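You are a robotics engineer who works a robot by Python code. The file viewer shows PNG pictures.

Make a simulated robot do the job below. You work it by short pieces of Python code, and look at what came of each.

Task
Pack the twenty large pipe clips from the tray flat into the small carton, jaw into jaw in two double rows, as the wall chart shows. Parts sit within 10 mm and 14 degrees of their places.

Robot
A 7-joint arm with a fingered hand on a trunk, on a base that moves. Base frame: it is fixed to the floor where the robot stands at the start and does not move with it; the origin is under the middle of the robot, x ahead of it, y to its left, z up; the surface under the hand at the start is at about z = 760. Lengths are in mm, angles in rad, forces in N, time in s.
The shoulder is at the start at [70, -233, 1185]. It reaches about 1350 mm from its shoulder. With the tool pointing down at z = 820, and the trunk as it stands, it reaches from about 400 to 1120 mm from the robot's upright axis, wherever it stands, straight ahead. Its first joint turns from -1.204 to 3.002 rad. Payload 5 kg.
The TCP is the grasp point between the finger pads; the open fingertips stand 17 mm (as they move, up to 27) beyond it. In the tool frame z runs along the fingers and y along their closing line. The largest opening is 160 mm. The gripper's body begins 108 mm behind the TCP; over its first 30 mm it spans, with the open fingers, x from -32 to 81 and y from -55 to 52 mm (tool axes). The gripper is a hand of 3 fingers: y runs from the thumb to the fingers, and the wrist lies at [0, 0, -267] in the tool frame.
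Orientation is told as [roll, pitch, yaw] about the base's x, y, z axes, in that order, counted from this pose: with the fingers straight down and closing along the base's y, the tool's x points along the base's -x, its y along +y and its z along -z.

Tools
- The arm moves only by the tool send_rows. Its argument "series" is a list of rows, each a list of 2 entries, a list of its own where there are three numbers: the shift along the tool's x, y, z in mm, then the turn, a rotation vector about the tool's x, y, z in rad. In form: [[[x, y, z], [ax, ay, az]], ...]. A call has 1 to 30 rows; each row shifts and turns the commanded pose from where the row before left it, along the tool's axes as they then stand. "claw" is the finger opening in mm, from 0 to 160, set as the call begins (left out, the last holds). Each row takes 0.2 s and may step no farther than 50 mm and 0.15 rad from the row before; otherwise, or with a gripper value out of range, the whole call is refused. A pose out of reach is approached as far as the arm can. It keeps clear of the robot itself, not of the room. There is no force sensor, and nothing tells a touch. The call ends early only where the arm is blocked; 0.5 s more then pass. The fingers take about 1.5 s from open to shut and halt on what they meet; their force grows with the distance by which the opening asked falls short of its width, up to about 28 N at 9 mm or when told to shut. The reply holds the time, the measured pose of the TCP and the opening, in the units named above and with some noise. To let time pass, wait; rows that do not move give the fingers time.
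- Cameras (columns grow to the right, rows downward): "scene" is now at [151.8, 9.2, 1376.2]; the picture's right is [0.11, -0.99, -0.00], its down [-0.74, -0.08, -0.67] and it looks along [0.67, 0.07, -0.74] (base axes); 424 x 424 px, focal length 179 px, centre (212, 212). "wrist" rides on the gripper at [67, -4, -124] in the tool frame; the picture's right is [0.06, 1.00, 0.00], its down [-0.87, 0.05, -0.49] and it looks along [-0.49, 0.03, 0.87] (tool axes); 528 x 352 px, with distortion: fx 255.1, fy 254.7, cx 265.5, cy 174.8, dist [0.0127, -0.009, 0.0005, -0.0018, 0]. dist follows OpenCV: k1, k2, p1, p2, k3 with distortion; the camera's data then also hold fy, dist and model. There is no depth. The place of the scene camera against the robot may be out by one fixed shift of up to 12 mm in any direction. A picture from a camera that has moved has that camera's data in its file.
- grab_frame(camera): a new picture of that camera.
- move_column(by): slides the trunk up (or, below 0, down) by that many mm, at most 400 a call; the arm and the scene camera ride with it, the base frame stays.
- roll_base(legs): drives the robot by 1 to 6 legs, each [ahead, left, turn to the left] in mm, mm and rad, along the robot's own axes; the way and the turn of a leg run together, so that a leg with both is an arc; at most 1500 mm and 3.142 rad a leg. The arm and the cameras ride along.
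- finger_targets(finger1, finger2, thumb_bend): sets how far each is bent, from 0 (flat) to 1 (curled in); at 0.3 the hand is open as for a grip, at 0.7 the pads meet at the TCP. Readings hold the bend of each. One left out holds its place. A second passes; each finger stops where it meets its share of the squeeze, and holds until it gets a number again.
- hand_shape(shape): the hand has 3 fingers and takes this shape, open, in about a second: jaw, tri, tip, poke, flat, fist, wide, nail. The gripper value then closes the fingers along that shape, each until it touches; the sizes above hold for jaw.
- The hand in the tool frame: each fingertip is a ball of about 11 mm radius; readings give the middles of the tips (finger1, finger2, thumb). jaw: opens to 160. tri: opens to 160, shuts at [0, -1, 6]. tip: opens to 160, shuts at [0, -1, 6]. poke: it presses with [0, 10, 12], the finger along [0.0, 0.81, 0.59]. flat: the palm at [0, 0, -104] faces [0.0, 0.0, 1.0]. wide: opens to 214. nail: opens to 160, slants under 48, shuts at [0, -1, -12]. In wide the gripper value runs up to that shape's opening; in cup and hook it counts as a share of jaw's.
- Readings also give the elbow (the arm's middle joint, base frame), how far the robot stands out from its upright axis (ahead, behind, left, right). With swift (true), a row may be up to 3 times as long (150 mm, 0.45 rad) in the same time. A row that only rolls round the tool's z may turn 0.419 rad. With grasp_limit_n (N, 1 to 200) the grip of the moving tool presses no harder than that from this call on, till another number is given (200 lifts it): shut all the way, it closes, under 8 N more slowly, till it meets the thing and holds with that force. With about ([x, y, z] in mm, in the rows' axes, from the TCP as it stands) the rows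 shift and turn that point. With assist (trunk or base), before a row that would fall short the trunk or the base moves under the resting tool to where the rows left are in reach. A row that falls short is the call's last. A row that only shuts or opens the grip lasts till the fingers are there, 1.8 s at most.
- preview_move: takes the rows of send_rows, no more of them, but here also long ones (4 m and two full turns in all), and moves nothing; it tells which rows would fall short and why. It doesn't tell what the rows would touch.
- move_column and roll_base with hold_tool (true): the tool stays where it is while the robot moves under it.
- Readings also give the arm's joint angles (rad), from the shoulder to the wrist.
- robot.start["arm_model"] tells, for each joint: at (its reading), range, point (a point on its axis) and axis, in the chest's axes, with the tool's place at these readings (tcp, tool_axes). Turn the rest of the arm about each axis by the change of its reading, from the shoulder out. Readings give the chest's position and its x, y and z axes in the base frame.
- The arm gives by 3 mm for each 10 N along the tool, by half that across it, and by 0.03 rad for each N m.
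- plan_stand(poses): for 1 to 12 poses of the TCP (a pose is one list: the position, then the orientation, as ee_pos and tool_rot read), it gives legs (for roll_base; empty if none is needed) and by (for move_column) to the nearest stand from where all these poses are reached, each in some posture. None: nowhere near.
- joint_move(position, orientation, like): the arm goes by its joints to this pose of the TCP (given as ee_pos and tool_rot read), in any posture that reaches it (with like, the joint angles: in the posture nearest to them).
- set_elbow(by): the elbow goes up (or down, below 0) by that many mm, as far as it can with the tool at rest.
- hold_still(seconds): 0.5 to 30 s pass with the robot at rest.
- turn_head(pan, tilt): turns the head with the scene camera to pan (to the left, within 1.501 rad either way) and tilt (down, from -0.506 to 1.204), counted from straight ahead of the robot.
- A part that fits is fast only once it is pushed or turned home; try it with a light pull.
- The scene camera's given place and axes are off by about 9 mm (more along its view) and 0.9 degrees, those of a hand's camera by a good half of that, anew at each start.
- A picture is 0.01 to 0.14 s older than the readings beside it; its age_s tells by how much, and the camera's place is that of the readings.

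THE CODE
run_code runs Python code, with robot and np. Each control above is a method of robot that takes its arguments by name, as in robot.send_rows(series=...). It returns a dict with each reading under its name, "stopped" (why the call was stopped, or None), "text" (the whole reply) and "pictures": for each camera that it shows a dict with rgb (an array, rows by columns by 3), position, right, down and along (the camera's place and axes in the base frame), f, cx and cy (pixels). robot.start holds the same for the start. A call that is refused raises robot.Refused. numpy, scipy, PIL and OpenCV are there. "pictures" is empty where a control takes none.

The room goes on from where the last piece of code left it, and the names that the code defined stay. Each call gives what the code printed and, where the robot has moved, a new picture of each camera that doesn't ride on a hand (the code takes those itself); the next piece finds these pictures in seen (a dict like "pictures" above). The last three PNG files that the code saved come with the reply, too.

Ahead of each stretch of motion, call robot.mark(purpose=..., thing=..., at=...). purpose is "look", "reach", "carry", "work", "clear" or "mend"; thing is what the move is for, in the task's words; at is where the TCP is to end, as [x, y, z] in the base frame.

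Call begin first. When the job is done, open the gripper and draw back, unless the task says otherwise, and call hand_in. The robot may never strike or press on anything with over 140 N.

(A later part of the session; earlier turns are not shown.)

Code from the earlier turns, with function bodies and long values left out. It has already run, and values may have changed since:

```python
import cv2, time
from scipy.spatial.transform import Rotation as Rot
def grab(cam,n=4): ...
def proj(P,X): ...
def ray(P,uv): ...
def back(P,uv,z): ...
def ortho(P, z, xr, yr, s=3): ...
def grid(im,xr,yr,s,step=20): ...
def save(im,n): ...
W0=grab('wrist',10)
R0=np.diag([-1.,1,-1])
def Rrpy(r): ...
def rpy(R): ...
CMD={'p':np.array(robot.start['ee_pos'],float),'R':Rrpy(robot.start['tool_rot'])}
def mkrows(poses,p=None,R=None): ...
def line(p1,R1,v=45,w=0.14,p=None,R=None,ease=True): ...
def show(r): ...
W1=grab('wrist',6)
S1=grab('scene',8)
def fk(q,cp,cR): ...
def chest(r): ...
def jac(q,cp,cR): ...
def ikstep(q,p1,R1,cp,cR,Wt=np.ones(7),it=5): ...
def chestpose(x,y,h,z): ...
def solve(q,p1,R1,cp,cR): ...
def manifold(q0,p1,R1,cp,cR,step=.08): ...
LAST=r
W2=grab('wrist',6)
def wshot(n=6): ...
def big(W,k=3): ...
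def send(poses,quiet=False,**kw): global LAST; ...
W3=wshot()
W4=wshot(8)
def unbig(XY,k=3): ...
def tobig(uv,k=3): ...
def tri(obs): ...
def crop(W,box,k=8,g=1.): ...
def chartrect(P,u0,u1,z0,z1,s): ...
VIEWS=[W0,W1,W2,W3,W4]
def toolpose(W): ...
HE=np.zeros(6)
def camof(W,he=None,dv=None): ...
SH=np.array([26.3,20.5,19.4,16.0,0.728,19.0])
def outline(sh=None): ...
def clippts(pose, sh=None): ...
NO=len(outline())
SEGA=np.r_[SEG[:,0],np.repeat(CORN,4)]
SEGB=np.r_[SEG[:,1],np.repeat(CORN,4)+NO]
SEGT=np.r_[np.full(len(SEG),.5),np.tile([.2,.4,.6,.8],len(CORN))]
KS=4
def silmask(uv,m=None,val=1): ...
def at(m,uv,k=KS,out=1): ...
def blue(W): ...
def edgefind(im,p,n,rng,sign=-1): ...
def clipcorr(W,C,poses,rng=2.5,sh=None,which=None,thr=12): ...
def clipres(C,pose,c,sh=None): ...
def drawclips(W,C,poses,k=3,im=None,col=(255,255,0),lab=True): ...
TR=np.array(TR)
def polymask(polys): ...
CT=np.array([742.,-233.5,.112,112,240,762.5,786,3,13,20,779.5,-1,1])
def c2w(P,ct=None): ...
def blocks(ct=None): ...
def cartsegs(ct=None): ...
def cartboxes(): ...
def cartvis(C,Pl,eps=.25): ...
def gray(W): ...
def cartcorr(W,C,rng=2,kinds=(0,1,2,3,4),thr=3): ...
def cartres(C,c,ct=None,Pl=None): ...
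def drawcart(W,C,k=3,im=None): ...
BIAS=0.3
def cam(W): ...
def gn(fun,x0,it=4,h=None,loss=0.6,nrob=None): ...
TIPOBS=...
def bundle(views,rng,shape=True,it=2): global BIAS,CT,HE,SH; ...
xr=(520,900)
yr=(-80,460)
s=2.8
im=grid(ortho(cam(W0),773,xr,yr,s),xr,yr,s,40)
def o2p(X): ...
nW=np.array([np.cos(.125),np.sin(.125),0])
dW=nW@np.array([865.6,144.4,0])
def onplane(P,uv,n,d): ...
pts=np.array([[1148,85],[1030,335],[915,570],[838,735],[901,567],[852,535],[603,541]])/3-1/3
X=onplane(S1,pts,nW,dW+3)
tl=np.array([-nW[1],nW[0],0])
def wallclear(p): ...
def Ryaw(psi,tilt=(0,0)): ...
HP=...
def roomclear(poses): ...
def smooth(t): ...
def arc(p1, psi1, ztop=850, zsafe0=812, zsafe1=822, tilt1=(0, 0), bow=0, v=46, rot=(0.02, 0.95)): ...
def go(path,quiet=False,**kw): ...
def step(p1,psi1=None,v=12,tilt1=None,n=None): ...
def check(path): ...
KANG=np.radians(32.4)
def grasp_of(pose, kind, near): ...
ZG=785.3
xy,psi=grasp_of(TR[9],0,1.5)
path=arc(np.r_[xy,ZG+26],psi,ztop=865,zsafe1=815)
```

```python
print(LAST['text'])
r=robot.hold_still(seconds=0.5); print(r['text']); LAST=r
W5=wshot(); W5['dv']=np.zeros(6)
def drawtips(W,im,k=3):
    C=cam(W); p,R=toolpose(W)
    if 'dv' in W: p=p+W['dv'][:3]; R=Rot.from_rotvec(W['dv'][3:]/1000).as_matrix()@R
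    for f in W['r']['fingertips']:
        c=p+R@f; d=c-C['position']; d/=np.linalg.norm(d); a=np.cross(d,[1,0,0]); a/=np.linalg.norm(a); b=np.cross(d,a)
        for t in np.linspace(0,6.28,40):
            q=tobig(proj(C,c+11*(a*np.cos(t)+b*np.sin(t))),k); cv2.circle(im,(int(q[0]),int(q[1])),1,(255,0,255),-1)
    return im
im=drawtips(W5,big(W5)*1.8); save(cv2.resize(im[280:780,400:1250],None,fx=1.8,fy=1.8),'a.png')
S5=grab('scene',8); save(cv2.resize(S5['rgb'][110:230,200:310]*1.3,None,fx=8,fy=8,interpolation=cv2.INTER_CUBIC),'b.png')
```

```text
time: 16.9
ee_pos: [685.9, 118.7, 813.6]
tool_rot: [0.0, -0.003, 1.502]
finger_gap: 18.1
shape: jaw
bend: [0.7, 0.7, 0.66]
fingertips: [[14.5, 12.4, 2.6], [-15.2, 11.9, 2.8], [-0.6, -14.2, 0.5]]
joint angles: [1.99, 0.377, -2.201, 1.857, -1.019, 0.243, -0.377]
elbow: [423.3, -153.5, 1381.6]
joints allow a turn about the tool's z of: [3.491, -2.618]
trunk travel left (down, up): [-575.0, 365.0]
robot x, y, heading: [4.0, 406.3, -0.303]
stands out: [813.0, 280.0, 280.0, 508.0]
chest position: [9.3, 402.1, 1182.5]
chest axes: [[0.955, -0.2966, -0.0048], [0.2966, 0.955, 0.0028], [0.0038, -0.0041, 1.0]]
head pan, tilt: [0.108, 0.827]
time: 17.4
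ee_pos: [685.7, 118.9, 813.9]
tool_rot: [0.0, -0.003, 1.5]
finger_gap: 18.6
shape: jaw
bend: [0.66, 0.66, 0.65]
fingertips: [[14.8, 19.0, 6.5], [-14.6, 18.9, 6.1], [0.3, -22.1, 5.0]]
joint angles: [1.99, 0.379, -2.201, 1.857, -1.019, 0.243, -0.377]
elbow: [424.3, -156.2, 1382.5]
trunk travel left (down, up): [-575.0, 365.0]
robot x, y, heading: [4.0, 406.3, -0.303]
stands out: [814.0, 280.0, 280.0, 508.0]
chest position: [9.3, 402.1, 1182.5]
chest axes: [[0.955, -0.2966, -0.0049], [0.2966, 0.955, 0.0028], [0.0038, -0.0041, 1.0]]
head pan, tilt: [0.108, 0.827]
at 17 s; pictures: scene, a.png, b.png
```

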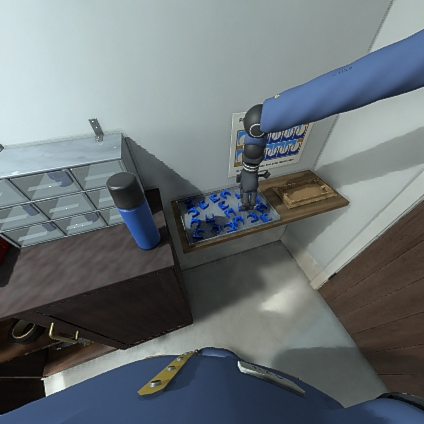

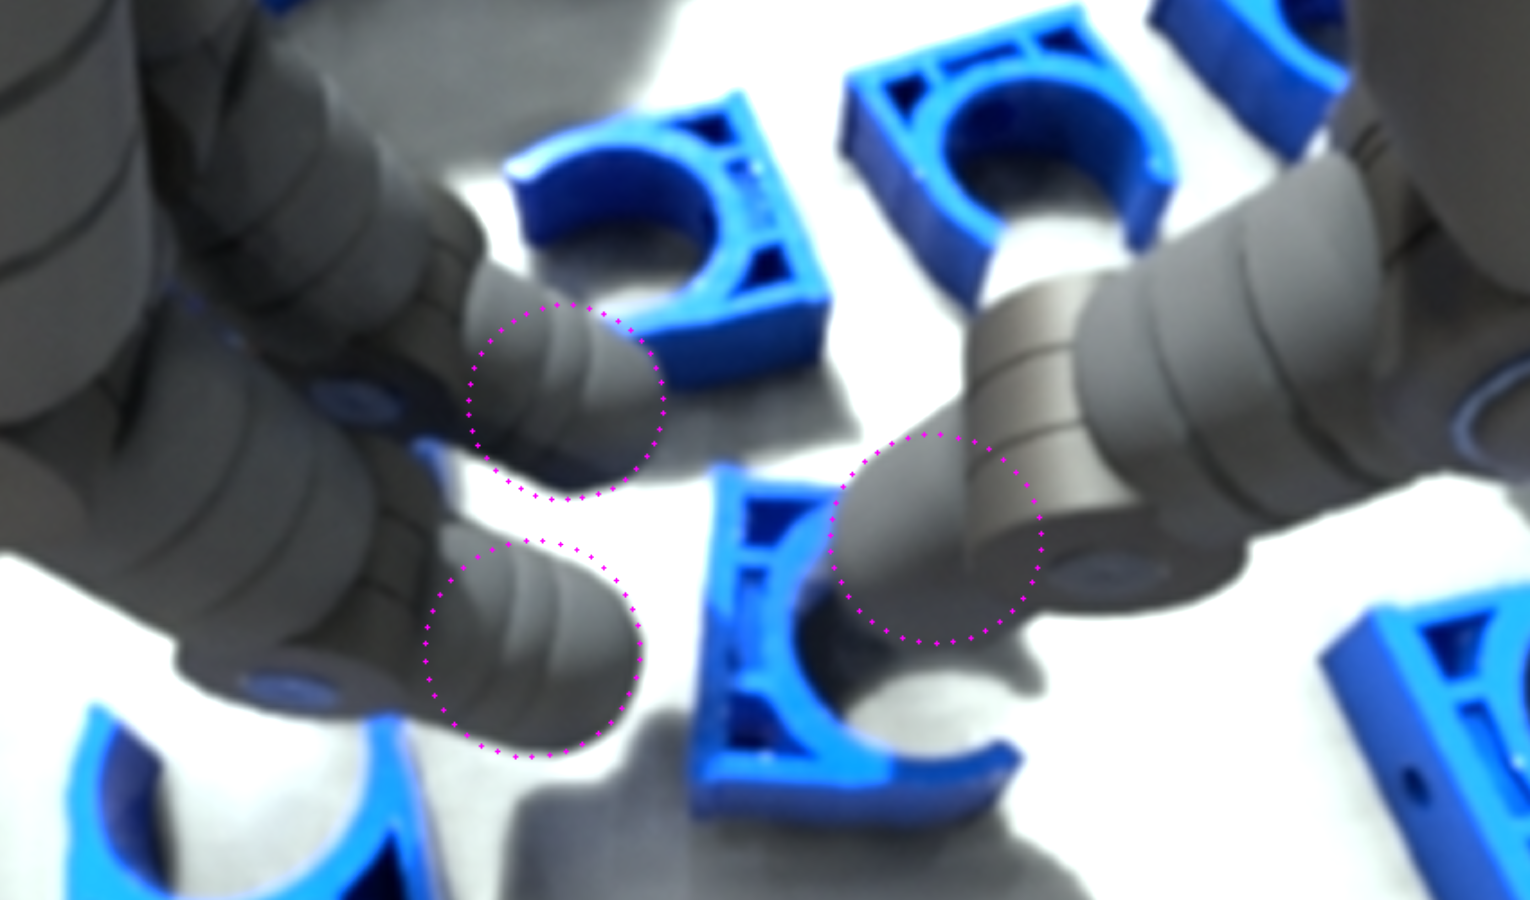

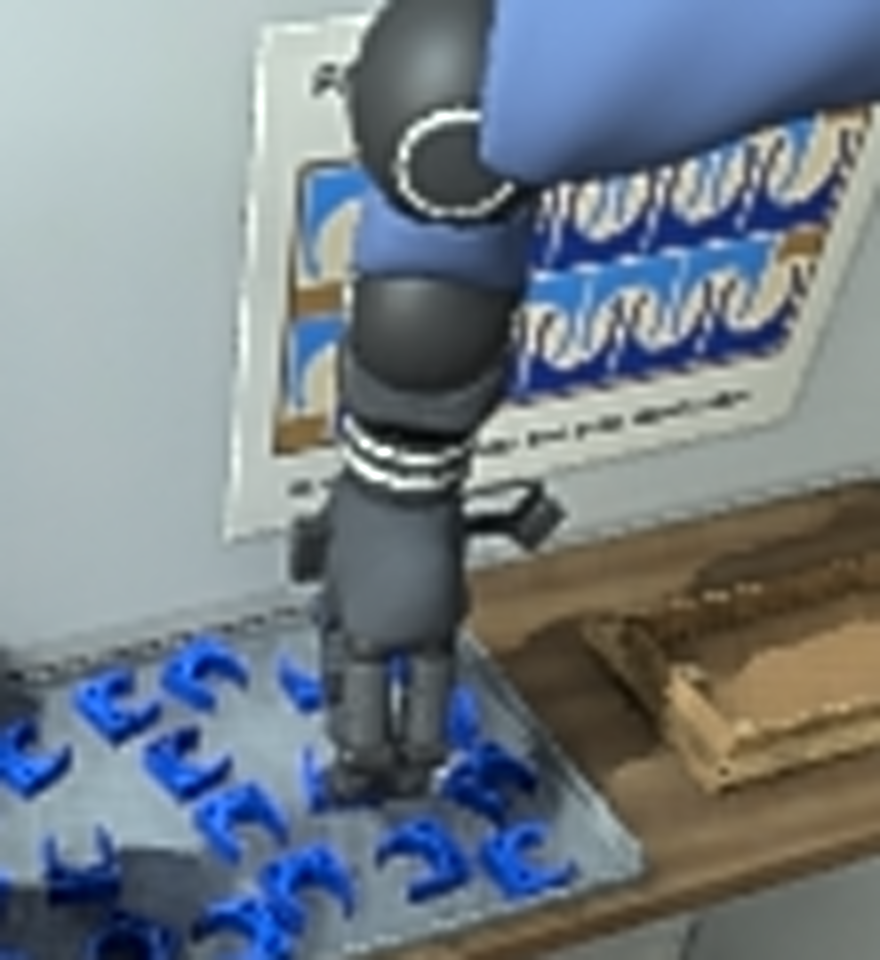

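```python
FPOLY=[[(0,0),(560,0),(560,280),(640,375),(675,420),(690,540),(650,540),(660,690),(490,670),(495,630),(340,590),(225,520),(0,80)],
       [(1150,0),(1150,350),(1040,420),(935,440),(930,600),(1000,630),(1100,600),(1230,550),(1400,540),(1460,440),(1584,200),(1584,0)]]
def fmask(W):
    m=polymask(FPOLY); C=camof(W,HE); p,R=toolpose(W)
    for f,sg in zip(W['r']['fingertips'],(1,1,-1)):
        for t in np.linspace(0,1,6):
            c=p+R@(np.array(f)+t*np.array([0,sg*(9 if sg>0 else 4),-24])); dep=(c-C['position'])@C['along']; q=proj(C,c)
            cv2.circle(m,(int(round(q[0])),int(round(q[1]))),int(round(12.3*255/dep)),1,-1)
    return m
def prep(W,tray): W['dv']=np.zeros(6); W['tray']=list(tray); W['fm']=fmask(W); return W
prep(W5,range(20)); VIEWS.append(W5)
TIPOBS.append((W5,np.array(W5['r']['fingertips']),unbig(np.array([[533,648],[562,396],[935,540]])/1.8+[400,280])))
for rng in (3.5,2.5,2): sd=bundle(VIEWS,rng,True,it=1)
print(CT.round(3)); print(sd[:6].round(2)); print(np.round([W['dv'] for W in VIEWS],2))
im=drawtips(W5,drawclips(W5,cam(W5),TR)); m=cv2.resize(W5['fm'][::-1,::-1],None,fx=3,fy=3,interpolation=cv2.INTER_NEAREST); im[m>0]=im[m>0]*.7+[50,0,0]; save(im,'a.png')
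```

```text
n 5863 med 0.248 HE [-2.68  1.51 -2.53 -5.45  0.73 -4.98] SH [26.55 20.61 19.38 16.05  0.65 16.32] bias 0.26 trayz 765.09
n 5765 med 0.242 HE [-2.76  1.56 -2.5  -5.41  1.16 -4.95] SH [26.63 20.68 19.45 15.99  0.66 16.42] bias 0.21 trayz 764.8
n 5627 med 0.229 HE [-2.77  1.58 -2.5  -5.36  1.18 -4.98] SH [26.63 20.66 19.43 15.99  0.65 16.44] bias 0.23 trayz 764.74
[ 7.44185e+02 -2.28620e+02  1.27000e-01  1.11236e+02  2.39930e+02
  7.62880e+02  7.87766e+02  3.56500e+00  1.33770e+01  2.01830e+01
  7.79700e+02 -9.50000e-02  1.82000e-01]
[0.35 0.24 0.67 0.85 0.98 1.18]
[[-0.35 -0.48 -0.15 -1.1   0.31  1.09]
 [ 0.06 -0.13  0.23 -0.51  0.31  0.73]
 [ 0.7   0.95  0.11  1.27 -1.64  0.95]
 [-0.01  0.15  0.05 -0.29 -0.21 -1.7 ]
 [ 0.04  0.13 -0.34  0.54 -0.09 -0.81]
 [-0.44 -0.62  0.1  -0.96 -0.11 -0.23]]
at 17 s; pictures: a.png
```

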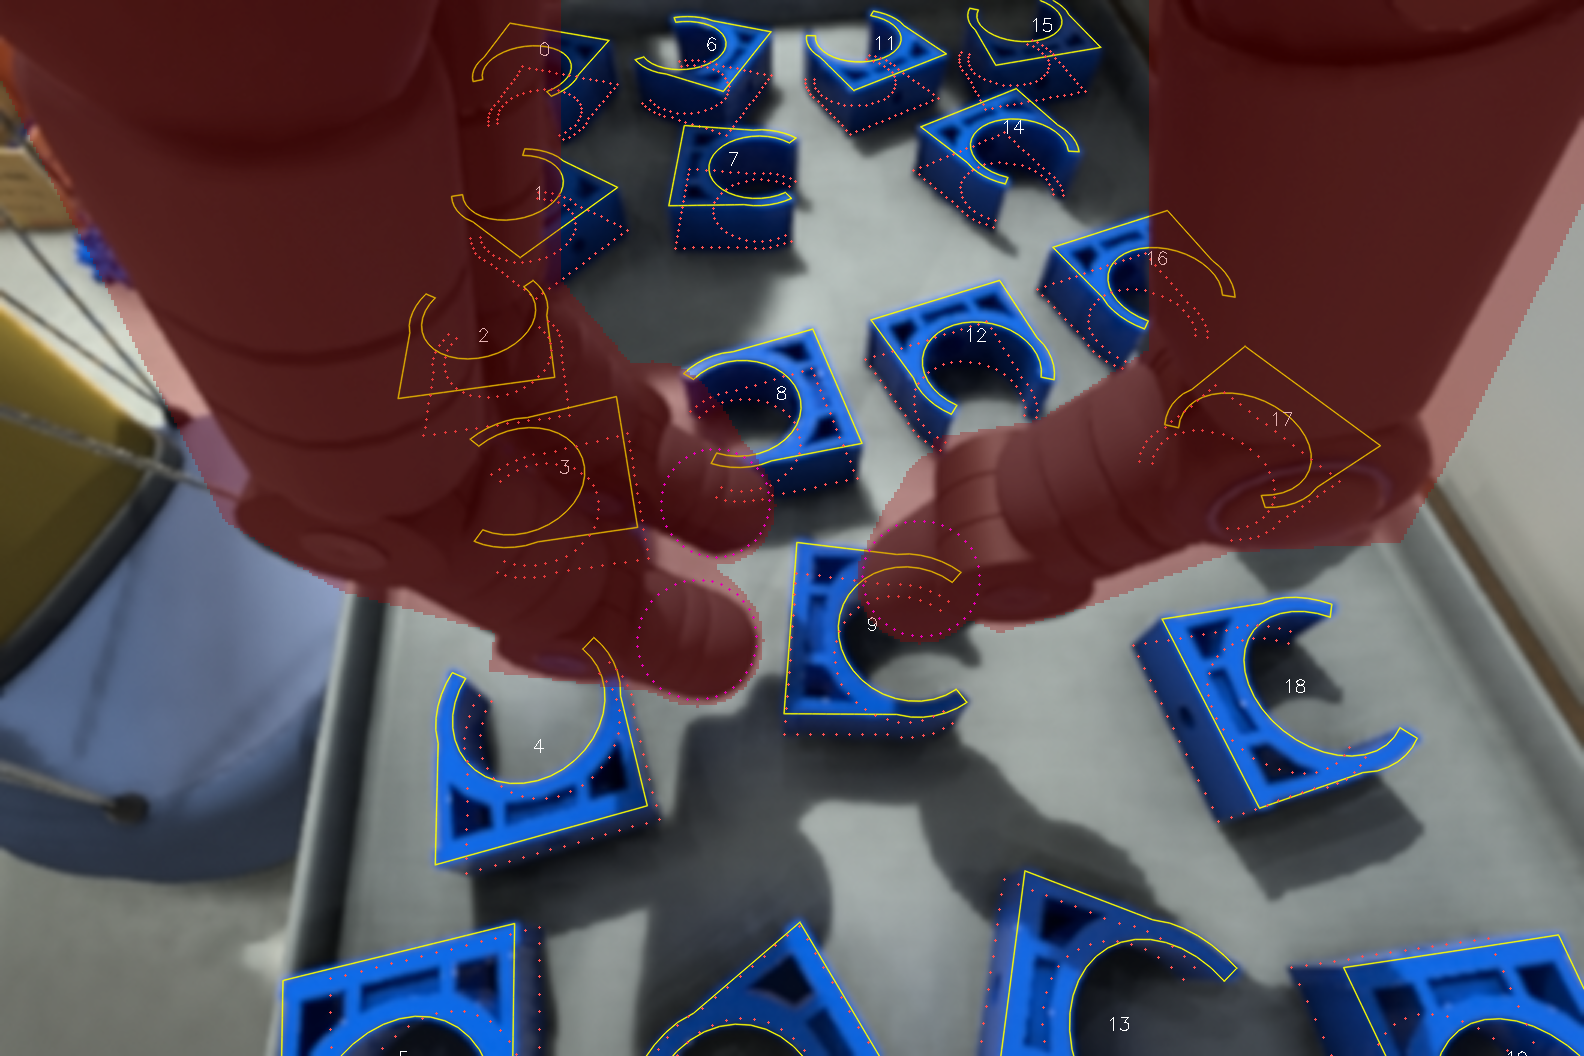

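```python
SH[4]=0.69
INTRAY=list(range(20)); PLACED={}   # slot -> pose
def truepose(W):
    p,R=toolpose(W); return p+W['dv'][:3],Rot.from_rotvec(W['dv'][3:]/1000).as_matrix()@R
def locate(W,poses,rngs=(3,2),extra=[],usecart=True):
    # refine the view's pose against known clips and the carton; extra clips only hide things
    for rng in rngs:
        C=cam(W); cc=clipcorr(W,C,list(poses)+list(extra),rng,which=range(len(poses))); kc=cartcorr(W,C,rng) if usecart else None
        Ps=[];Q=[];N=[];B=[]
        for k,idx,q,n in cc:
            X=clippts(poses[k]); Ps.append(X[SEGA[idx]]*(1-SEGT[idx,None])+X[SEGB[idx]]*SEGT[idx,None]); Q.append(q); N.append(n); B.append(np.full(len(q),BIAS))
        if kc: Ps.append(c2w(cartsegs()[0][kc[0]])); Q.append(kc[1]); N.append(kc[2]); B.append(np.zeros(len(kc[0])))
        if not Ps: return 0,0
        Ps,Q,N,B=np.vstack(Ps),np.vstack(Q),np.vstack(N),np.concatenate(B)
        f=lambda x:np.r_[np.sum((proj(camof(W,HE,x),Ps)-Q)*N,1)+B,x/[.5,.5,.3,1.2,1.2,1.2]]
        W['dv'],r,sd=gn(f,W['dv'],2,nrob=len(Ps))
    return len(Ps),np.median(abs(r[:len(Ps)])).round(2)
def fitclip(W,pose,others=[],sig=(3,3,.01,.1),rngs=(4,2.5,2),C=None):
    C=cam(W) if C is None else C; p0=np.array(pose,float); sig=np.array(sig); x=np.zeros(len(sig))
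    for rng in rngs:
        cc=clipcorr(W,C,[p0+x*sig]+list(others),rng,which=[0])
        if not cc: return p0,0,9,sig
        n=len(cc[0][1]); x,r,sd=gn(lambda x:np.r_[clipres(C,p0+x*sig,cc[0])+BIAS,x*.7],x,2,nrob=n)
    return p0+x*sig,n,np.median(abs(r[:n])).round(2),sd*sig*.7
def grasp_of(pose,kind,near):
    psi=pose[3]+np.pi/2+kind*KANG; psi+=2*np.pi*np.round((near-psi)/(2*np.pi)); u=np.array([-np.sin(psi),np.cos(psi)])
    return pose[:2]+u*(22.6 if kind==0 else 21.0),psi
def settle(t=0.5):
    global LAST
    LAST=robot.hold_still(seconds=t); return LAST
def toward(W,p_t,psi_t,**kw):
    p,R=truepose(W); e=Rot.from_matrix(Ryaw(psi_t,CMD['tilt'])@R.T).as_rotvec()
    return step(CMD['p']+(np.array(p_t)-p),CMD['psi']+e[2],**kw)
ZG=784.5
xy,psi=grasp_of(TR[9],0,1.5); print(xy,psi,truepose(W5)[0])
go(toward(W5,np.r_[xy,ZG],psi))
W6=prep(wshot(4),INTRAY); print(locate(W6,[TR[k] for k in INTRAY]),W6['dv'].round(2),'off',(truepose(W6)[0]-np.r_[xy,ZG]).round(2))
save(drawtips(W6,drawclips(W6,cam(W6),TR)),'a.png')
```

```text
[686.51793357 118.76770458] 1.494097078159913 [685.25570846 118.28421708 814.00220759]
{'stopped': None, 'time': 18.3, 'ee_pos': [688.8, 119.8, 783.0], 'tool_rot': [0.0, -0.003, 1.5], 'finger_gap': 18.6, 'bend': [0.66, 0.66, 0.65], 'fingertips': [[14.8, 19.0, 6.5], [-14.6, 18.9, 6.1], [0.3, -22.1, 5.0]], 'joint angles': [1.948, 0.37, -2.21, 1.841, -1.007, 0.209, -0.382]}
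   err [0.1 1.3 1.2] [ 0.003 -0.     0.004] elbow clear 224 chest z 1182.5
code16:42: RuntimeWarning: invalid value encountered in cast
  q=np.round((uv+.5)*k-.5).astype(int); ok=(q[...,0]>=0)&(q[...,1]>=0)&(q[...,0]<m.shape[1])&(q[...,1]<m.shape[0])
(418, np.float64(0.35)) [-1.75 -0.63  1.21  0.62 -0.66  0.04] off [ 0.53  0.4  -0.29]
at 18 s; pictures: scene, a.png
```

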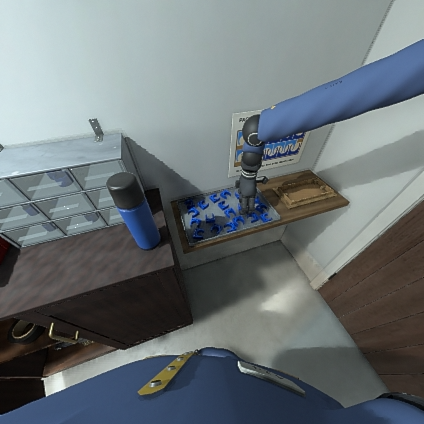

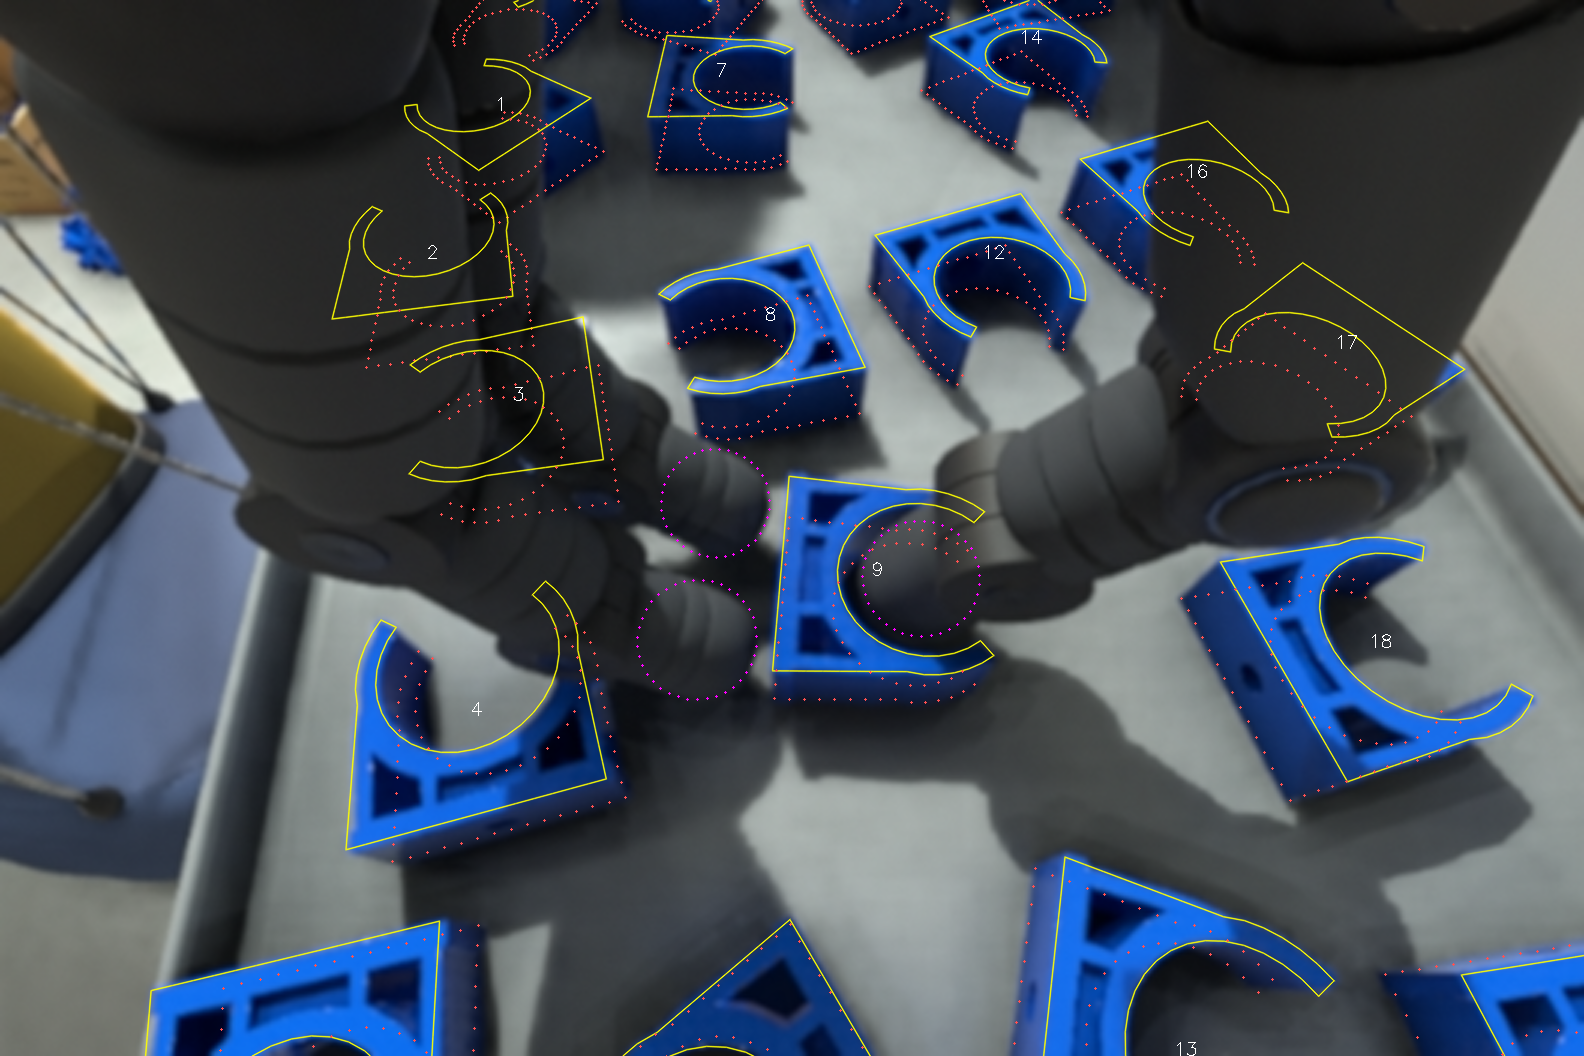

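```python
def here(n=1): return [(CMD['p'].copy(),CMD['R'].copy(),CMD['psi'],CMD['tilt'].copy())]*n
go(here(),claw=0,grasp_limit_n=6)
r=settle(); show(r)
W7=prep(wshot(4),[k for k in INTRAY if k!=9]); print(locate(W7,[TR[k] for k in W7['tray']],extra=[TR[9]]),W7['dv'].round(2),'off',(truepose(W7)[0]-np.r_[xy,ZG]).round(2))
h,n,med,sd=fitclip(W7,np.r_[TR[9],0,0],[TR[k] for k in W7['tray']],sig=(2,2,1,.08,.05,.05)); print((h-np.r_[TR[9],0,0]).round(3),n,med,sd.round(3))
im=drawtips(W7,drawclips(W7,cam(W7),[h],im=np.clip(big(W7)*1.3,0,255).astype(np.uint8))); save(cv2.resize(im[330:800,500:1200],None,fx=2,fy=2),'a.png')
```

```text
{'stopped': None, 'time': 20.0, 'ee_pos': [688.7, 119.8, 783.0], 'tool_rot': [0.0, -0.003, 1.5], 'finger_gap': 8.3, 'bend': [0.68, 0.68, 0.68], 'fingertips': [[15.8, 15.3, 5.6], [-15.1, 15.0, 5.2], [0.2, -15.5, 4.7]], 'joint angles': [1.948, 0.37, -2.21, 1.841, -1.005, 0.209, -0.382]}
   err [0.  1.3 1.2] [ 0.003 -0.     0.004] elbow clear 224 chest z 1182.5
{'stopped': None, 'time': 20.5, 'ee_pos': [688.6, 119.9, 783.0], 'tool_rot': [0.0, -0.003, 1.5], 'finger_gap': 8.3, 'bend': [0.68, 0.68, 0.68], 'fingertips': [[15.8, 15.3, 5.6], [-15.1, 15.0, 5.2], [0.2, -15.5, 4.7]], 'joint angles': [1.948, 0.37, -2.21, 1.843, -1.005, 0.209, -0.382]}
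(360, np.float64(0.34)) [-1.62 -0.59  1.2   0.85 -0.48  0.21] off [ 0.46  0.54 -0.3 ]
[-0.143 -0.735  1.554 -0.023 -0.032 -0.02 ] 21 0.49 [0.572 0.591 0.674 0.025 0.027 0.033]
at 21 s; pictures: scene, a.png
```

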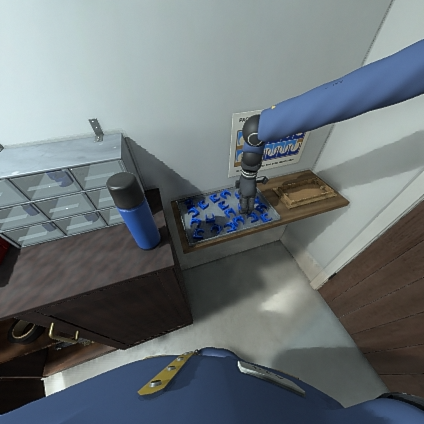

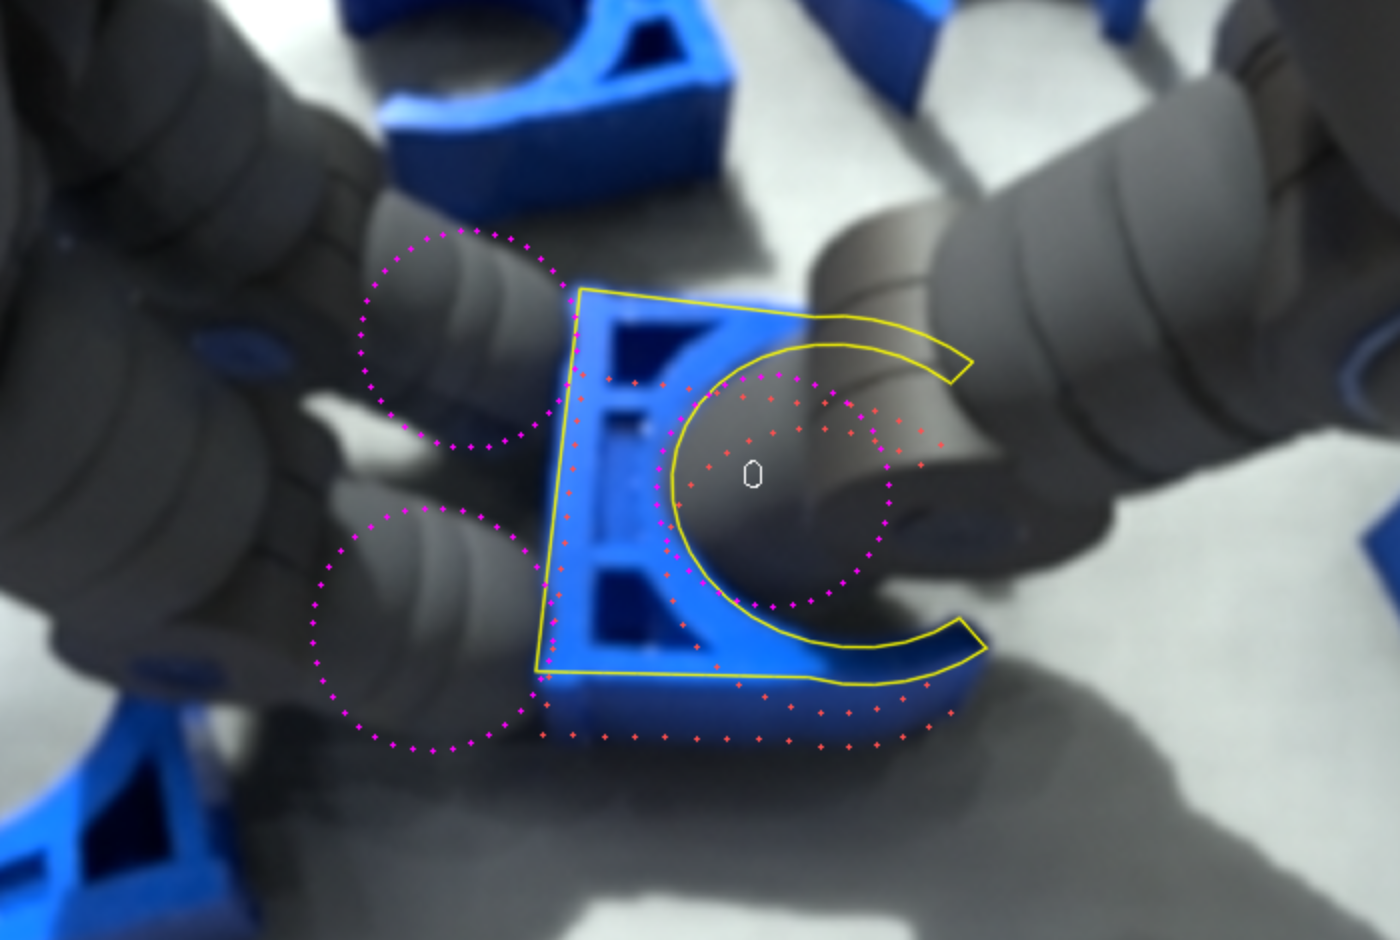

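```python
def topview(W,pose,s=14,C=None):
    C=cam(W) if C is None else C
    a,b=np.meshgrid(-32+(np.arange(52*s)+.5)/s,26-(np.arange(52*s)+.5)/s); R=Rot.from_euler('z',pose[3]).as_matrix()
    X=np.stack([a,b,np.full_like(a,SH[5])],-1)@R.T+pose[:3]; uv=proj(C,X).astype(np.float32)
    im=np.clip(cv2.remap(W['rgb'],uv[...,0],uv[...,1],cv2.INTER_CUBIC),0,255).astype(np.uint8)
    o=outline(); cv2.polylines(im,[np.round(np.c_[(o[:,0]+32)*s,(26-o[:,1])*s]).astype(np.int32)],True,(255,255,0),1)
    for i in range(-30,20,5):
        for j in range(-25,26,5): cv2.circle(im,((i+32)*s,(26-j)*s),1,(255,255,255),-1)
    return im
save(np.hstack([topview(W6,TR[9]),topview(W5,TR[4])]),'a.png'); save(np.hstack([topview(W5,TR[18]),topview(W6,TR[12])]),'b.png')
```

```text
at 21 s; pictures: a.png, b.png
```

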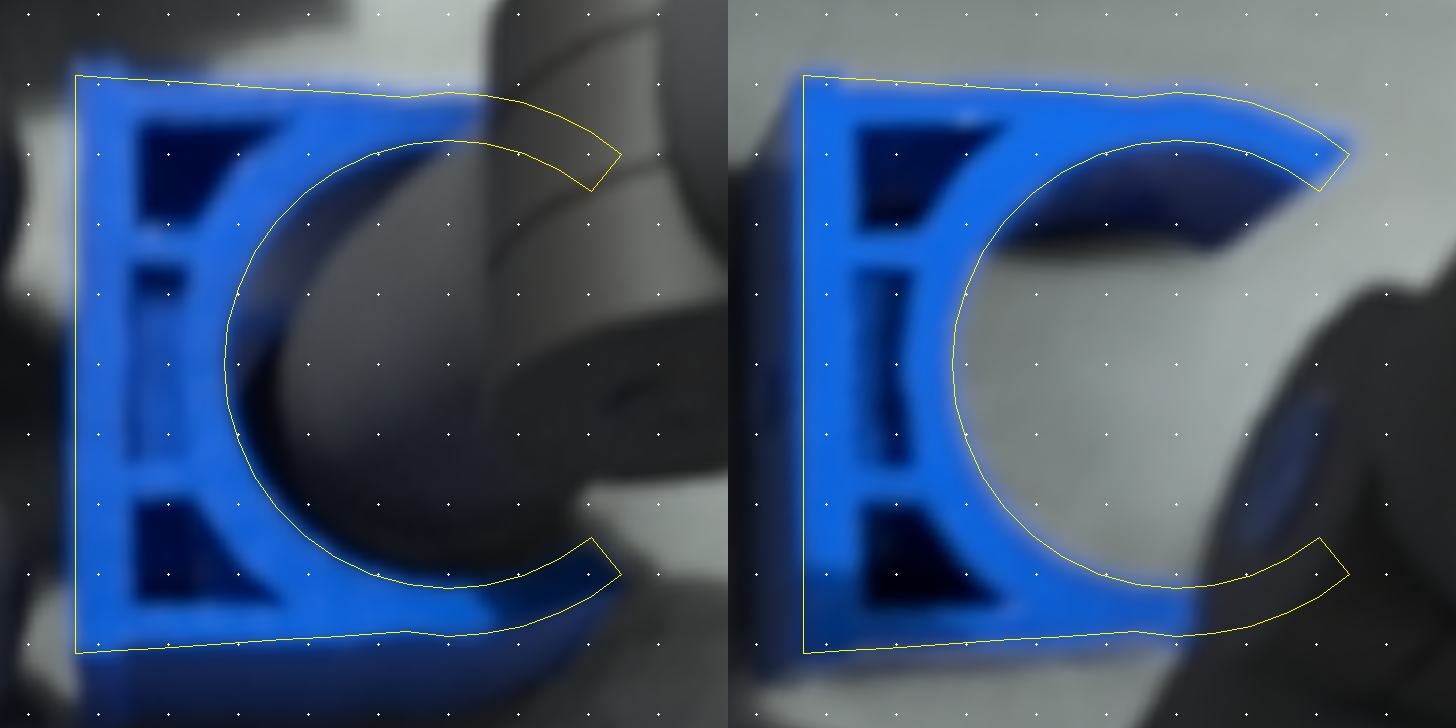

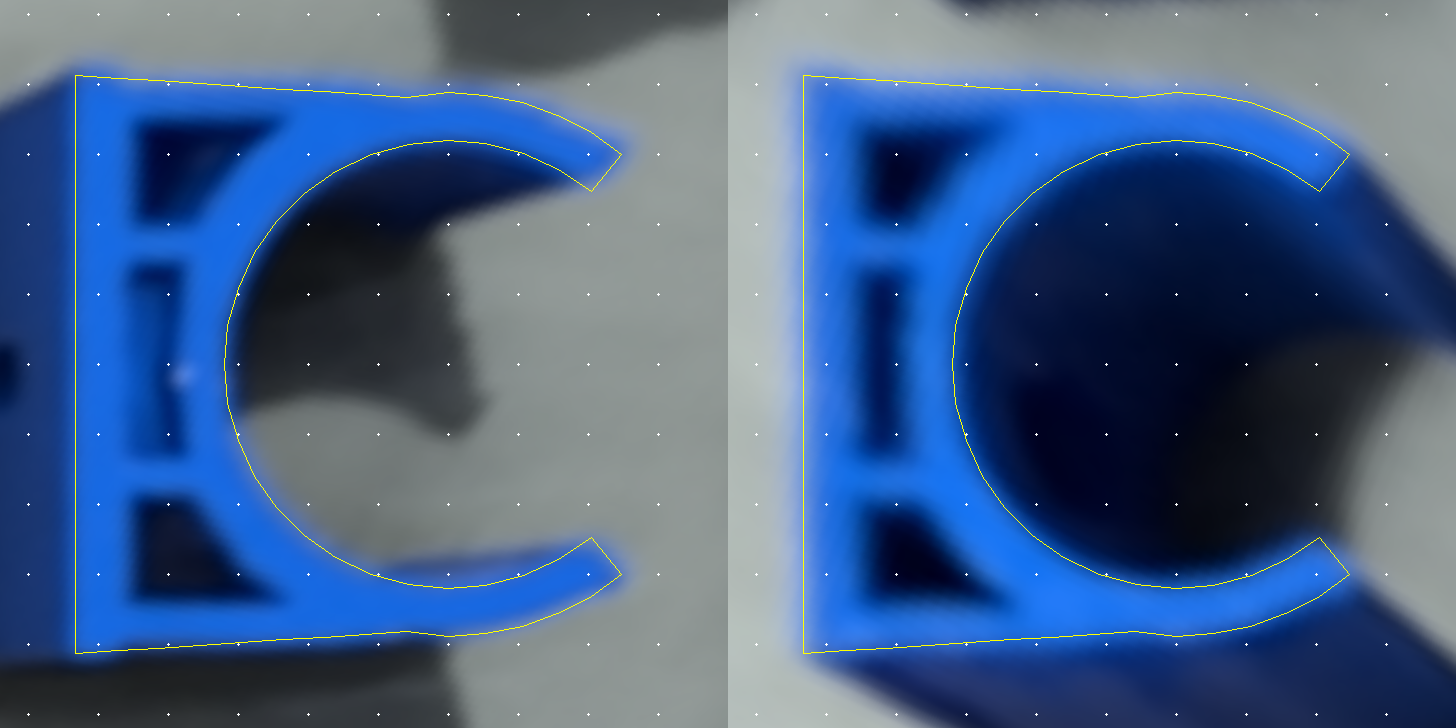

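```python
SH[:]=[26.55,20.7,19.4,16.0,0.72,16.3]
def feats():
    o=outline(); o2=np.roll(o,-1,0); t=o2-o; L=np.linalg.norm(t,axis=1); t/=L[:,None]; n=np.c_[-t[:,1],t[:,0]]
    if n[0,0]>0: n=-n
    m=(o+o2)/2; H=SH[5]; P=[np.c_[m,np.full(len(m),H)]]; T=[np.c_[t,0*L]]; N=[np.c_[n,0*L]]; K=[np.zeros(len(m))]
    pk=[]
    for s in (1,-1):
        pk+=[((-22.7,s*b),(1,0)) for b in (11.5,13.4,15.3)]+[((a,s*17.3),(0,-s)) for a in (-20.5,-18.2,-16)]+[((-20.4,s*9.6),(0,s))]
        pk+=[((-20.1*np.cos(q),s*20.1*np.sin(q)),(-np.cos(q),s*np.sin(q))) for q in (.62,.72,.82)]
    p=np.array([a for a,b in pk]); n2=np.array([b for a,b in pk],float)
    P.append(np.c_[p,np.full(len(p),H)]); N.append(np.c_[n2,np.zeros(len(p))]); T.append(np.c_[-n2[:,1],n2[:,0],np.zeros(len(p))]); K.append(np.ones(len(p)))
    P.append(np.c_[m,0*L]); T.append(np.c_[t,0*L]); N.append(np.c_[n,0*L]); K.append(np.full(len(m),2))
    for c in (7,NO-7,21,22,NO-21,NO-22):
        for z in (.25,.5,.75): P.append([[o[c,0],o[c,1],z*H]]); T.append([[0,0,1]]); N.append([[0,0,0]]); K.append([3])
    return np.vstack(P),np.vstack(T),np.vstack(N),np.concatenate(K).astype(int)
FP,FT,FN,FK=feats()
def poseR(pose):
    R=Rot.from_euler('z',pose[3]).as_matrix()
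    return R@Rot.from_rotvec([pose[4],pose[5],0]).as_matrix() if len(pose)>4 else R
def w2c(X): return (np.asarray(X)-[CT[0],CT[1],0])@Rot.from_euler('z',CT[2]).as_matrix()
def inview(C,pose):
    X=clippts(pose); d=X-C['position']; z=d@C['along']
    if z.min()<20 or (np.abs(d@C['right'])/z).min()>1.05 or (np.abs(d@C['down'])/z).min()>.7: return None
    u=proj(C,X); return u if np.abs(u).max()<1500 else None
def corr(W,C,poses,rng,which=None,mask=None,front=[],thr=7):
    uvs=[inview(C,p) for p in poses]; m=np.zeros((352*KS,528*KS),np.uint8); mask=W['fm'] if mask is None else mask
    for u in uvs:
        if u is not None: silmask(u,m)
    if len(front):
        mf=np.zeros_like(m)
        for p in front: silmask(proj(C,clippts(p)),mf)
        mask=mask|cv2.dilate(mf[KS//2::KS,KS//2::KS],np.ones((3,3),np.uint8))
    if 'bs' not in W: W['bs']=np.sqrt(np.maximum(blue(W)+25,0)+20)*15
    out=[]
    for k,u in enumerate(uvs):
        if u is None or (which is not None and k not in which): continue
        R=poseR(poses[k]); X=FP@R.T+poses[k][:3]; p=proj(C,X); t=proj(C,X+FT@R.T)-p; L=np.linalg.norm(t,axis=1)+1e-9; n=np.c_[-t[:,1],t[:,0]]/L[:,None]
        sg=np.where(FK<2,np.sign(np.sum((proj(C,X+FN@R.T)-p)*n,1)),np.where(at(m,p+.6*n)>0,-1,1)); n=n*sg[:,None]
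        ok=(FK<2)|((at(m,p+.6*n)==0)&(at(m,p+2*n)==0)&(at(m,p+3.5*n)==0))
        ok&=(L>.3)&(p[:,0]>4)&(p[:,0]<523)&(p[:,1]>4)&(p[:,1]<347)&(at(mask,p+2*n,1)==0)&(at(mask,p-2*n,1)==0)
        if poses[k][1]<-60: ok&=cartvis(C,w2c(X),-1.0)|((FK<2)&cartvis(C,w2c(X),0.))
        idx=np.nonzero(ok)[0]
        if len(idx)<5: continue
        d,g,o=edgefind(blue(W),p[idx],n[idx],rng); o&=g>np.where(FK[idx]<2,thr,thr*.6); idx=idx[o]
        if len(idx)>=5: out.append((k,idx,p[idx]+d[o,None]*n[idx],n[idx]))
    return out
def cres(C,pose,c,b): 
    k,idx,q,n=c; return np.sum((proj(C,FP[idx]@poseR(pose).T+pose[:3])-q)*n,1)+np.array([b[0],b[1],b[2],b[2]])[FK[idx]]
B0=np.array([.3,.2,.1])
def fitclip(W,pose,others=[],sig=(3,3,.01,.1),rngs=(4,2.5,2),C=None,mask=None,front=[]):
    C=cam(W) if C is None else C; p0=np.array(pose,float); sig=np.array(sig); m=len(sig); x=np.zeros(m+3)
    for rng in rngs:
        cc=corr(W,C,[p0+x[:m]*sig]+list(others),rng,which=[0],mask=mask,front=front)
        if not cc: return p0,0,9,sig
        n=len(cc[0][1]); x,r,sd=gn(lambda x:np.r_[cres(C,p0+x[:m]*sig,cc[0],B0+x[m:]*.15),x*.6],x,2,nrob=n,loss=.6 if rng<3 else 1.2)
    return p0+x[:m]*sig,n,float(np.median(abs(r[:n])).round(2)),sd[:m]*sig*.6
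def locate(W,poses,rngs=(3.5,2),front=[],usecart=True):
    for rng in rngs:
        C=cam(W); cc=corr(W,C,list(poses),rng,front=front); kc=cartcorr(W,C,rng) if usecart else None
        Ps=[];Q=[];N=[];B=[]
        for k,idx,q,n in cc: Ps.append(FP[idx]@poseR(poses[k]).T+poses[k][:3]); Q.append(q); N.append(n); B.append(B0[np.minimum(FK[idx],2)])
        if kc: Ps.append(c2w(cartsegs()[0][kc[0]])); Q.append(kc[1]); N.append(kc[2]); B.append(np.zeros(len(kc[0])))
        if not Ps: return 0,0
        Ps,Q,N,B=np.vstack(Ps),np.vstack(Q),np.vstack(N),np.concatenate(B)
        f=lambda x:np.r_[np.sum((proj(camof(W,HE,x),Ps)-Q)*N,1)+B,x/[1,1,1,1.2,1.2,1.2]]
        W['dv'],r,sd=gn(f,W['dv'],2,nrob=len(Ps),loss=.6 if rng<3 else 1.2)
    return len(Ps),float(np.median(abs(r[:len(Ps)])).round(2))
def heldmask(W):
    m=polymask([[(0,0),(560,0),(560,280),(660,375),(670,690),(490,670),(0,80)],[(1150,0),(1150,350),(1040,415),(930,420),(898,455),(898,600),(940,630),(1060,625),(1230,550),(1460,440),(1584,0)]])
    return m
for W,nm in ((W6,'open'),(W7,'shut')):
    print(nm,locate(W,[TR[k] for k in INTRAY if k!=9],front=[TR[9]]),W['dv'].round(2))
    h,n,med,sd=fitclip(W,np.r_[TR[9],0,0],sig=(2,2,1,.08,.05,.05),mask=heldmask(W)); print((h-np.r_[TR[9],0,0]).round(3),n,med,sd.round(3))
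    h,n,med,sd=fitclip(W,TR[9],mask=heldmask(W)); print((h-TR[9]).round(3),n,med,sd.round(3))
im=drawclips(W7,cam(W7),[h],im=np.clip(big(W7)*1.3,0,255).astype(np.uint8),lab=False)
for q in tobig(corr(W7,cam(W7),[h],2,mask=heldmask(W7))[0][2]): cv2.circle(im,(int(round(q[0])),int(round(q[1]))),1,(0,255,0),-1)
save(cv2.resize(im[430:750,680:1080],None,fx=3,fy=3),'a.png')
```

```text
open (937, 0.41) [-2.01 -0.74  1.74 -0.28  0.44 -0.9 ]
[-0.359 -0.769  1.381 -0.004 -0.015  0.01 ] 99 0.25 [0.199 0.25  0.43  0.005 0.008 0.012]
[-0.12   0.041  0.001 -0.009] 98 0.3 [0.064 0.072 0.01  0.004]
shut (920, 0.43) [-1.95 -0.74  1.75  0.02  0.11 -0.99]
[-0.531 -0.309  2.529  0.008 -0.007 -0.025] 93 0.3 [0.236 0.257 0.446 0.005 0.008 0.015]
[-0.874  0.764  0.001  0.008] 93 0.46 [0.074 0.08  0.01  0.004]
at 21 s; pictures: a.png
```

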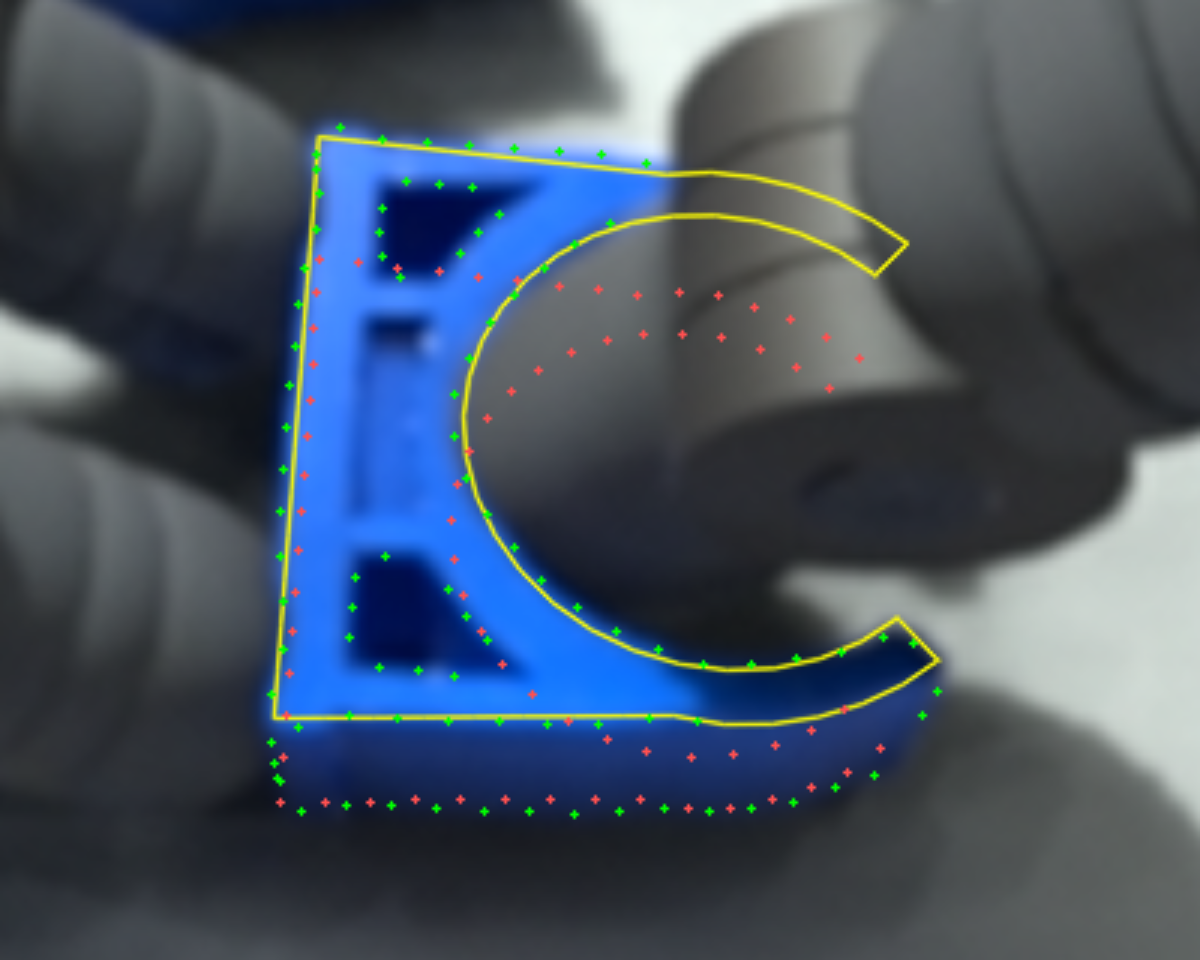

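```python
FP0=FP.copy(); NM=NO
key={}; FG=np.full(len(FP),-1)
for i,(p,k) in enumerate(zip(FP0,FK)):
    if k<3: FG[i]=key.setdefault((round(p[0],1),round(abs(p[1]),1),k==1),len(key))
NG=len(key); FO=np.zeros(NG)
def mkFP(fo,H):
    P=FP0+FN*np.r_[fo,0][FG][:,None]; P[:,2]=FP0[:,2]/16.3*H; return P
def bundle2(views,rng,it=1):
    global HE,FO,B0,CT,FP
    cc=[corr(W,cam(W),[TR[k] for k in W['tray']],rng,front=W.get('front',[])) for W in views]; kc=[cartcorr(W,cam(W),rng) for W in views]
    nv=len(views); he0=HE.copy(); ct0=CT.copy(); tr0=TR.copy(); o=84+NG
    def unpack(x):
        tr=tr0.copy(); tr[:,[0,1,3]]+=x[24:84].reshape(20,3)*[1,1,.05]; tr[:,2]+=x[23]
        return he0+x[:6],SH[5]+x[6],B0+x[7:10],ct0+x[10:23]*np.r_[1,1,.01,np.ones(10)],tr,FO+x[84:o],[W['dv']+x[o+6*i:o+6+6*i] for i,W in enumerate(views)]
    D=[(np.concatenate([np.full(len(c[1]),W['tray'][c[0]]) for c in c_]),np.concatenate([c[1] for c in c_]),np.vstack([c[2] for c in c_]),np.vstack([c[3] for c in c_])) if c_ else None for W,c_ in zip(views,cc)]
    def fun(x):
        he,H,b,ct,tr,fo,dv=unpack(x); R=[]; Pl=cartsegs(ct)[0]; P=mkFP(fo,H); X=np.array([P@poseR(p).T+p[:3] for p in tr])
        for i,W in enumerate(views):
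            C=camof(W,he,dv[i])
            if D[i]: k,idx,q,n=D[i]; R.append(np.sum((proj(C,X[k,idx])-q)*n,1)+b[np.minimum(FK[idx],2)])
            if kc[i]: R.append(cartres(C,kc[i],ct,Pl))
        fun.n=sum(map(len,R))
        for W,tips,uv in TIPOBS:
            p,Rt=toolpose(W); R.append((proj(camof(W,he),tips@Rt.T+p)-uv).ravel()*1.0)
        R+=[he/[4,4,4,9,9,9]*1.0,np.concatenate(dv)/np.tile([.8,.8,.8,1.2,1.2,1.2],nv)*1.0,fo/.3,x[6:84]*.05]
        return np.concatenate(R)
    x=np.zeros(o+6*nv); fun(x); x,r,sd=gn(fun,x,it,nrob=fun.n)
    HE,H,B0,CT,tr,FO,dv=unpack(x); TR[:]=tr; SH[5]=H; FP=mkFP(FO,H)
    for W,d in zip(views,dv): W['dv']=d
    print('n',fun.n,'med',np.median(abs(r[:fun.n])).round(3),'HE',HE.round(2),'H',round(H,2),'bias',B0.round(2),'trayz',TR[0,2].round(2)); return sd
VIEWS.append(W6); W6['fm']=fmask(W6)
t0=time.time()
for rng in (2.5,2,2): sd=bundle2(VIEWS,rng)
print(CT.round(2),CT[2]); print(FO.round(2)); print(np.round([W['dv'] for W in VIEWS],2)); print(time.time()-t0)
for W,nm in ((W6,'open'),(W7,'shut')):
    print(nm,locate(W,[TR[k] for k in INTRAY if k!=9],front=[TR[9]]),W['dv'].round(2))
    h,n,med,sd=fitclip(W,np.r_[TR[9],0,0],sig=(2,2,2,.08,.05,.05),mask=heldmask(W)); print((h-np.r_[TR[9],0,0]).round(3),n,med,sd.round(3))
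```

```text
n 9943 med 0.21 HE [-3.27  1.5  -1.68 -5.72  1.16 -4.79] H 17.31 bias [ 0.67  0.73 -0.23] trayz 762.01
n 9699 med 0.201 HE [-3.27  1.51 -1.67 -5.64  1.2  -4.77] H 17.39 bias [ 0.67  0.74 -0.25] trayz 761.85
n 9706 med 0.201 HE [-3.28  1.51 -1.67 -5.63  1.21 -4.75] H 17.38 bias [ 0.67  0.74 -0.24] trayz 761.85
[ 7.4482e+02 -2.2848e+02  1.3000e-01  1.1119e+02  2.3978e+02  7.6179e+02
  7.8663e+02  3.5700e+00  1.3380e+01  2.0160e+01  7.7861e+02 -7.0000e-02
  1.7000e-01] 0.12756218915827813
[-0.21 -0.22 -0.23 -0.23 -0.21 -0.22 -0.25  0.03 -0.36 -0.22 -0.05  0.08
  0.16  0.21  0.14 -0.08 -0.22 -0.23 -0.19 -0.04  0.36 -0.68 -0.3  -0.08
 -0.01  0.   -0.01 -0.04 -0.09 -0.07  0.01  0.05  0.06  0.09  0.12  0.03
  0.1   0.1  -0.09 -0.12 -0.25 -0.05 -0.08 -0.12 -0.26]
[[-0.09 -0.58  0.53  0.51  0.38  0.81]
 [ 0.16  0.33  0.21 -1.37  0.17  0.85]
 [ 1.18  1.55  0.28  0.89 -0.51  0.36]
 [ 0.07  0.33 -0.39 -0.88 -0.51 -1.25]
 [ 0.2   0.26 -0.79  0.13  0.04 -0.73]
 [ 0.01 -0.93 -0.62  0.07  0.09 -0.11]
 [-1.54 -0.96  0.79 -0.12  0.68  0.08]]
19.57468032836914
open (912, 0.24) [-1.55 -0.97  0.8  -0.15  0.64  0.09]
[-0.264 -1.04   1.602  0.003 -0.019  0.009] 97 0.22 [0.208 0.258 0.477 0.004 0.007 0.012]
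shut (904, 0.23) [-1.5  -0.97  0.8   0.23  0.05 -0.1 ]
[-0.449 -0.664  2.826  0.016 -0.013 -0.021] 93 0.24 [0.246 0.262 0.482 0.005 0.007 0.015]
at 21 s; pictures: none, as the robot has not moved
```

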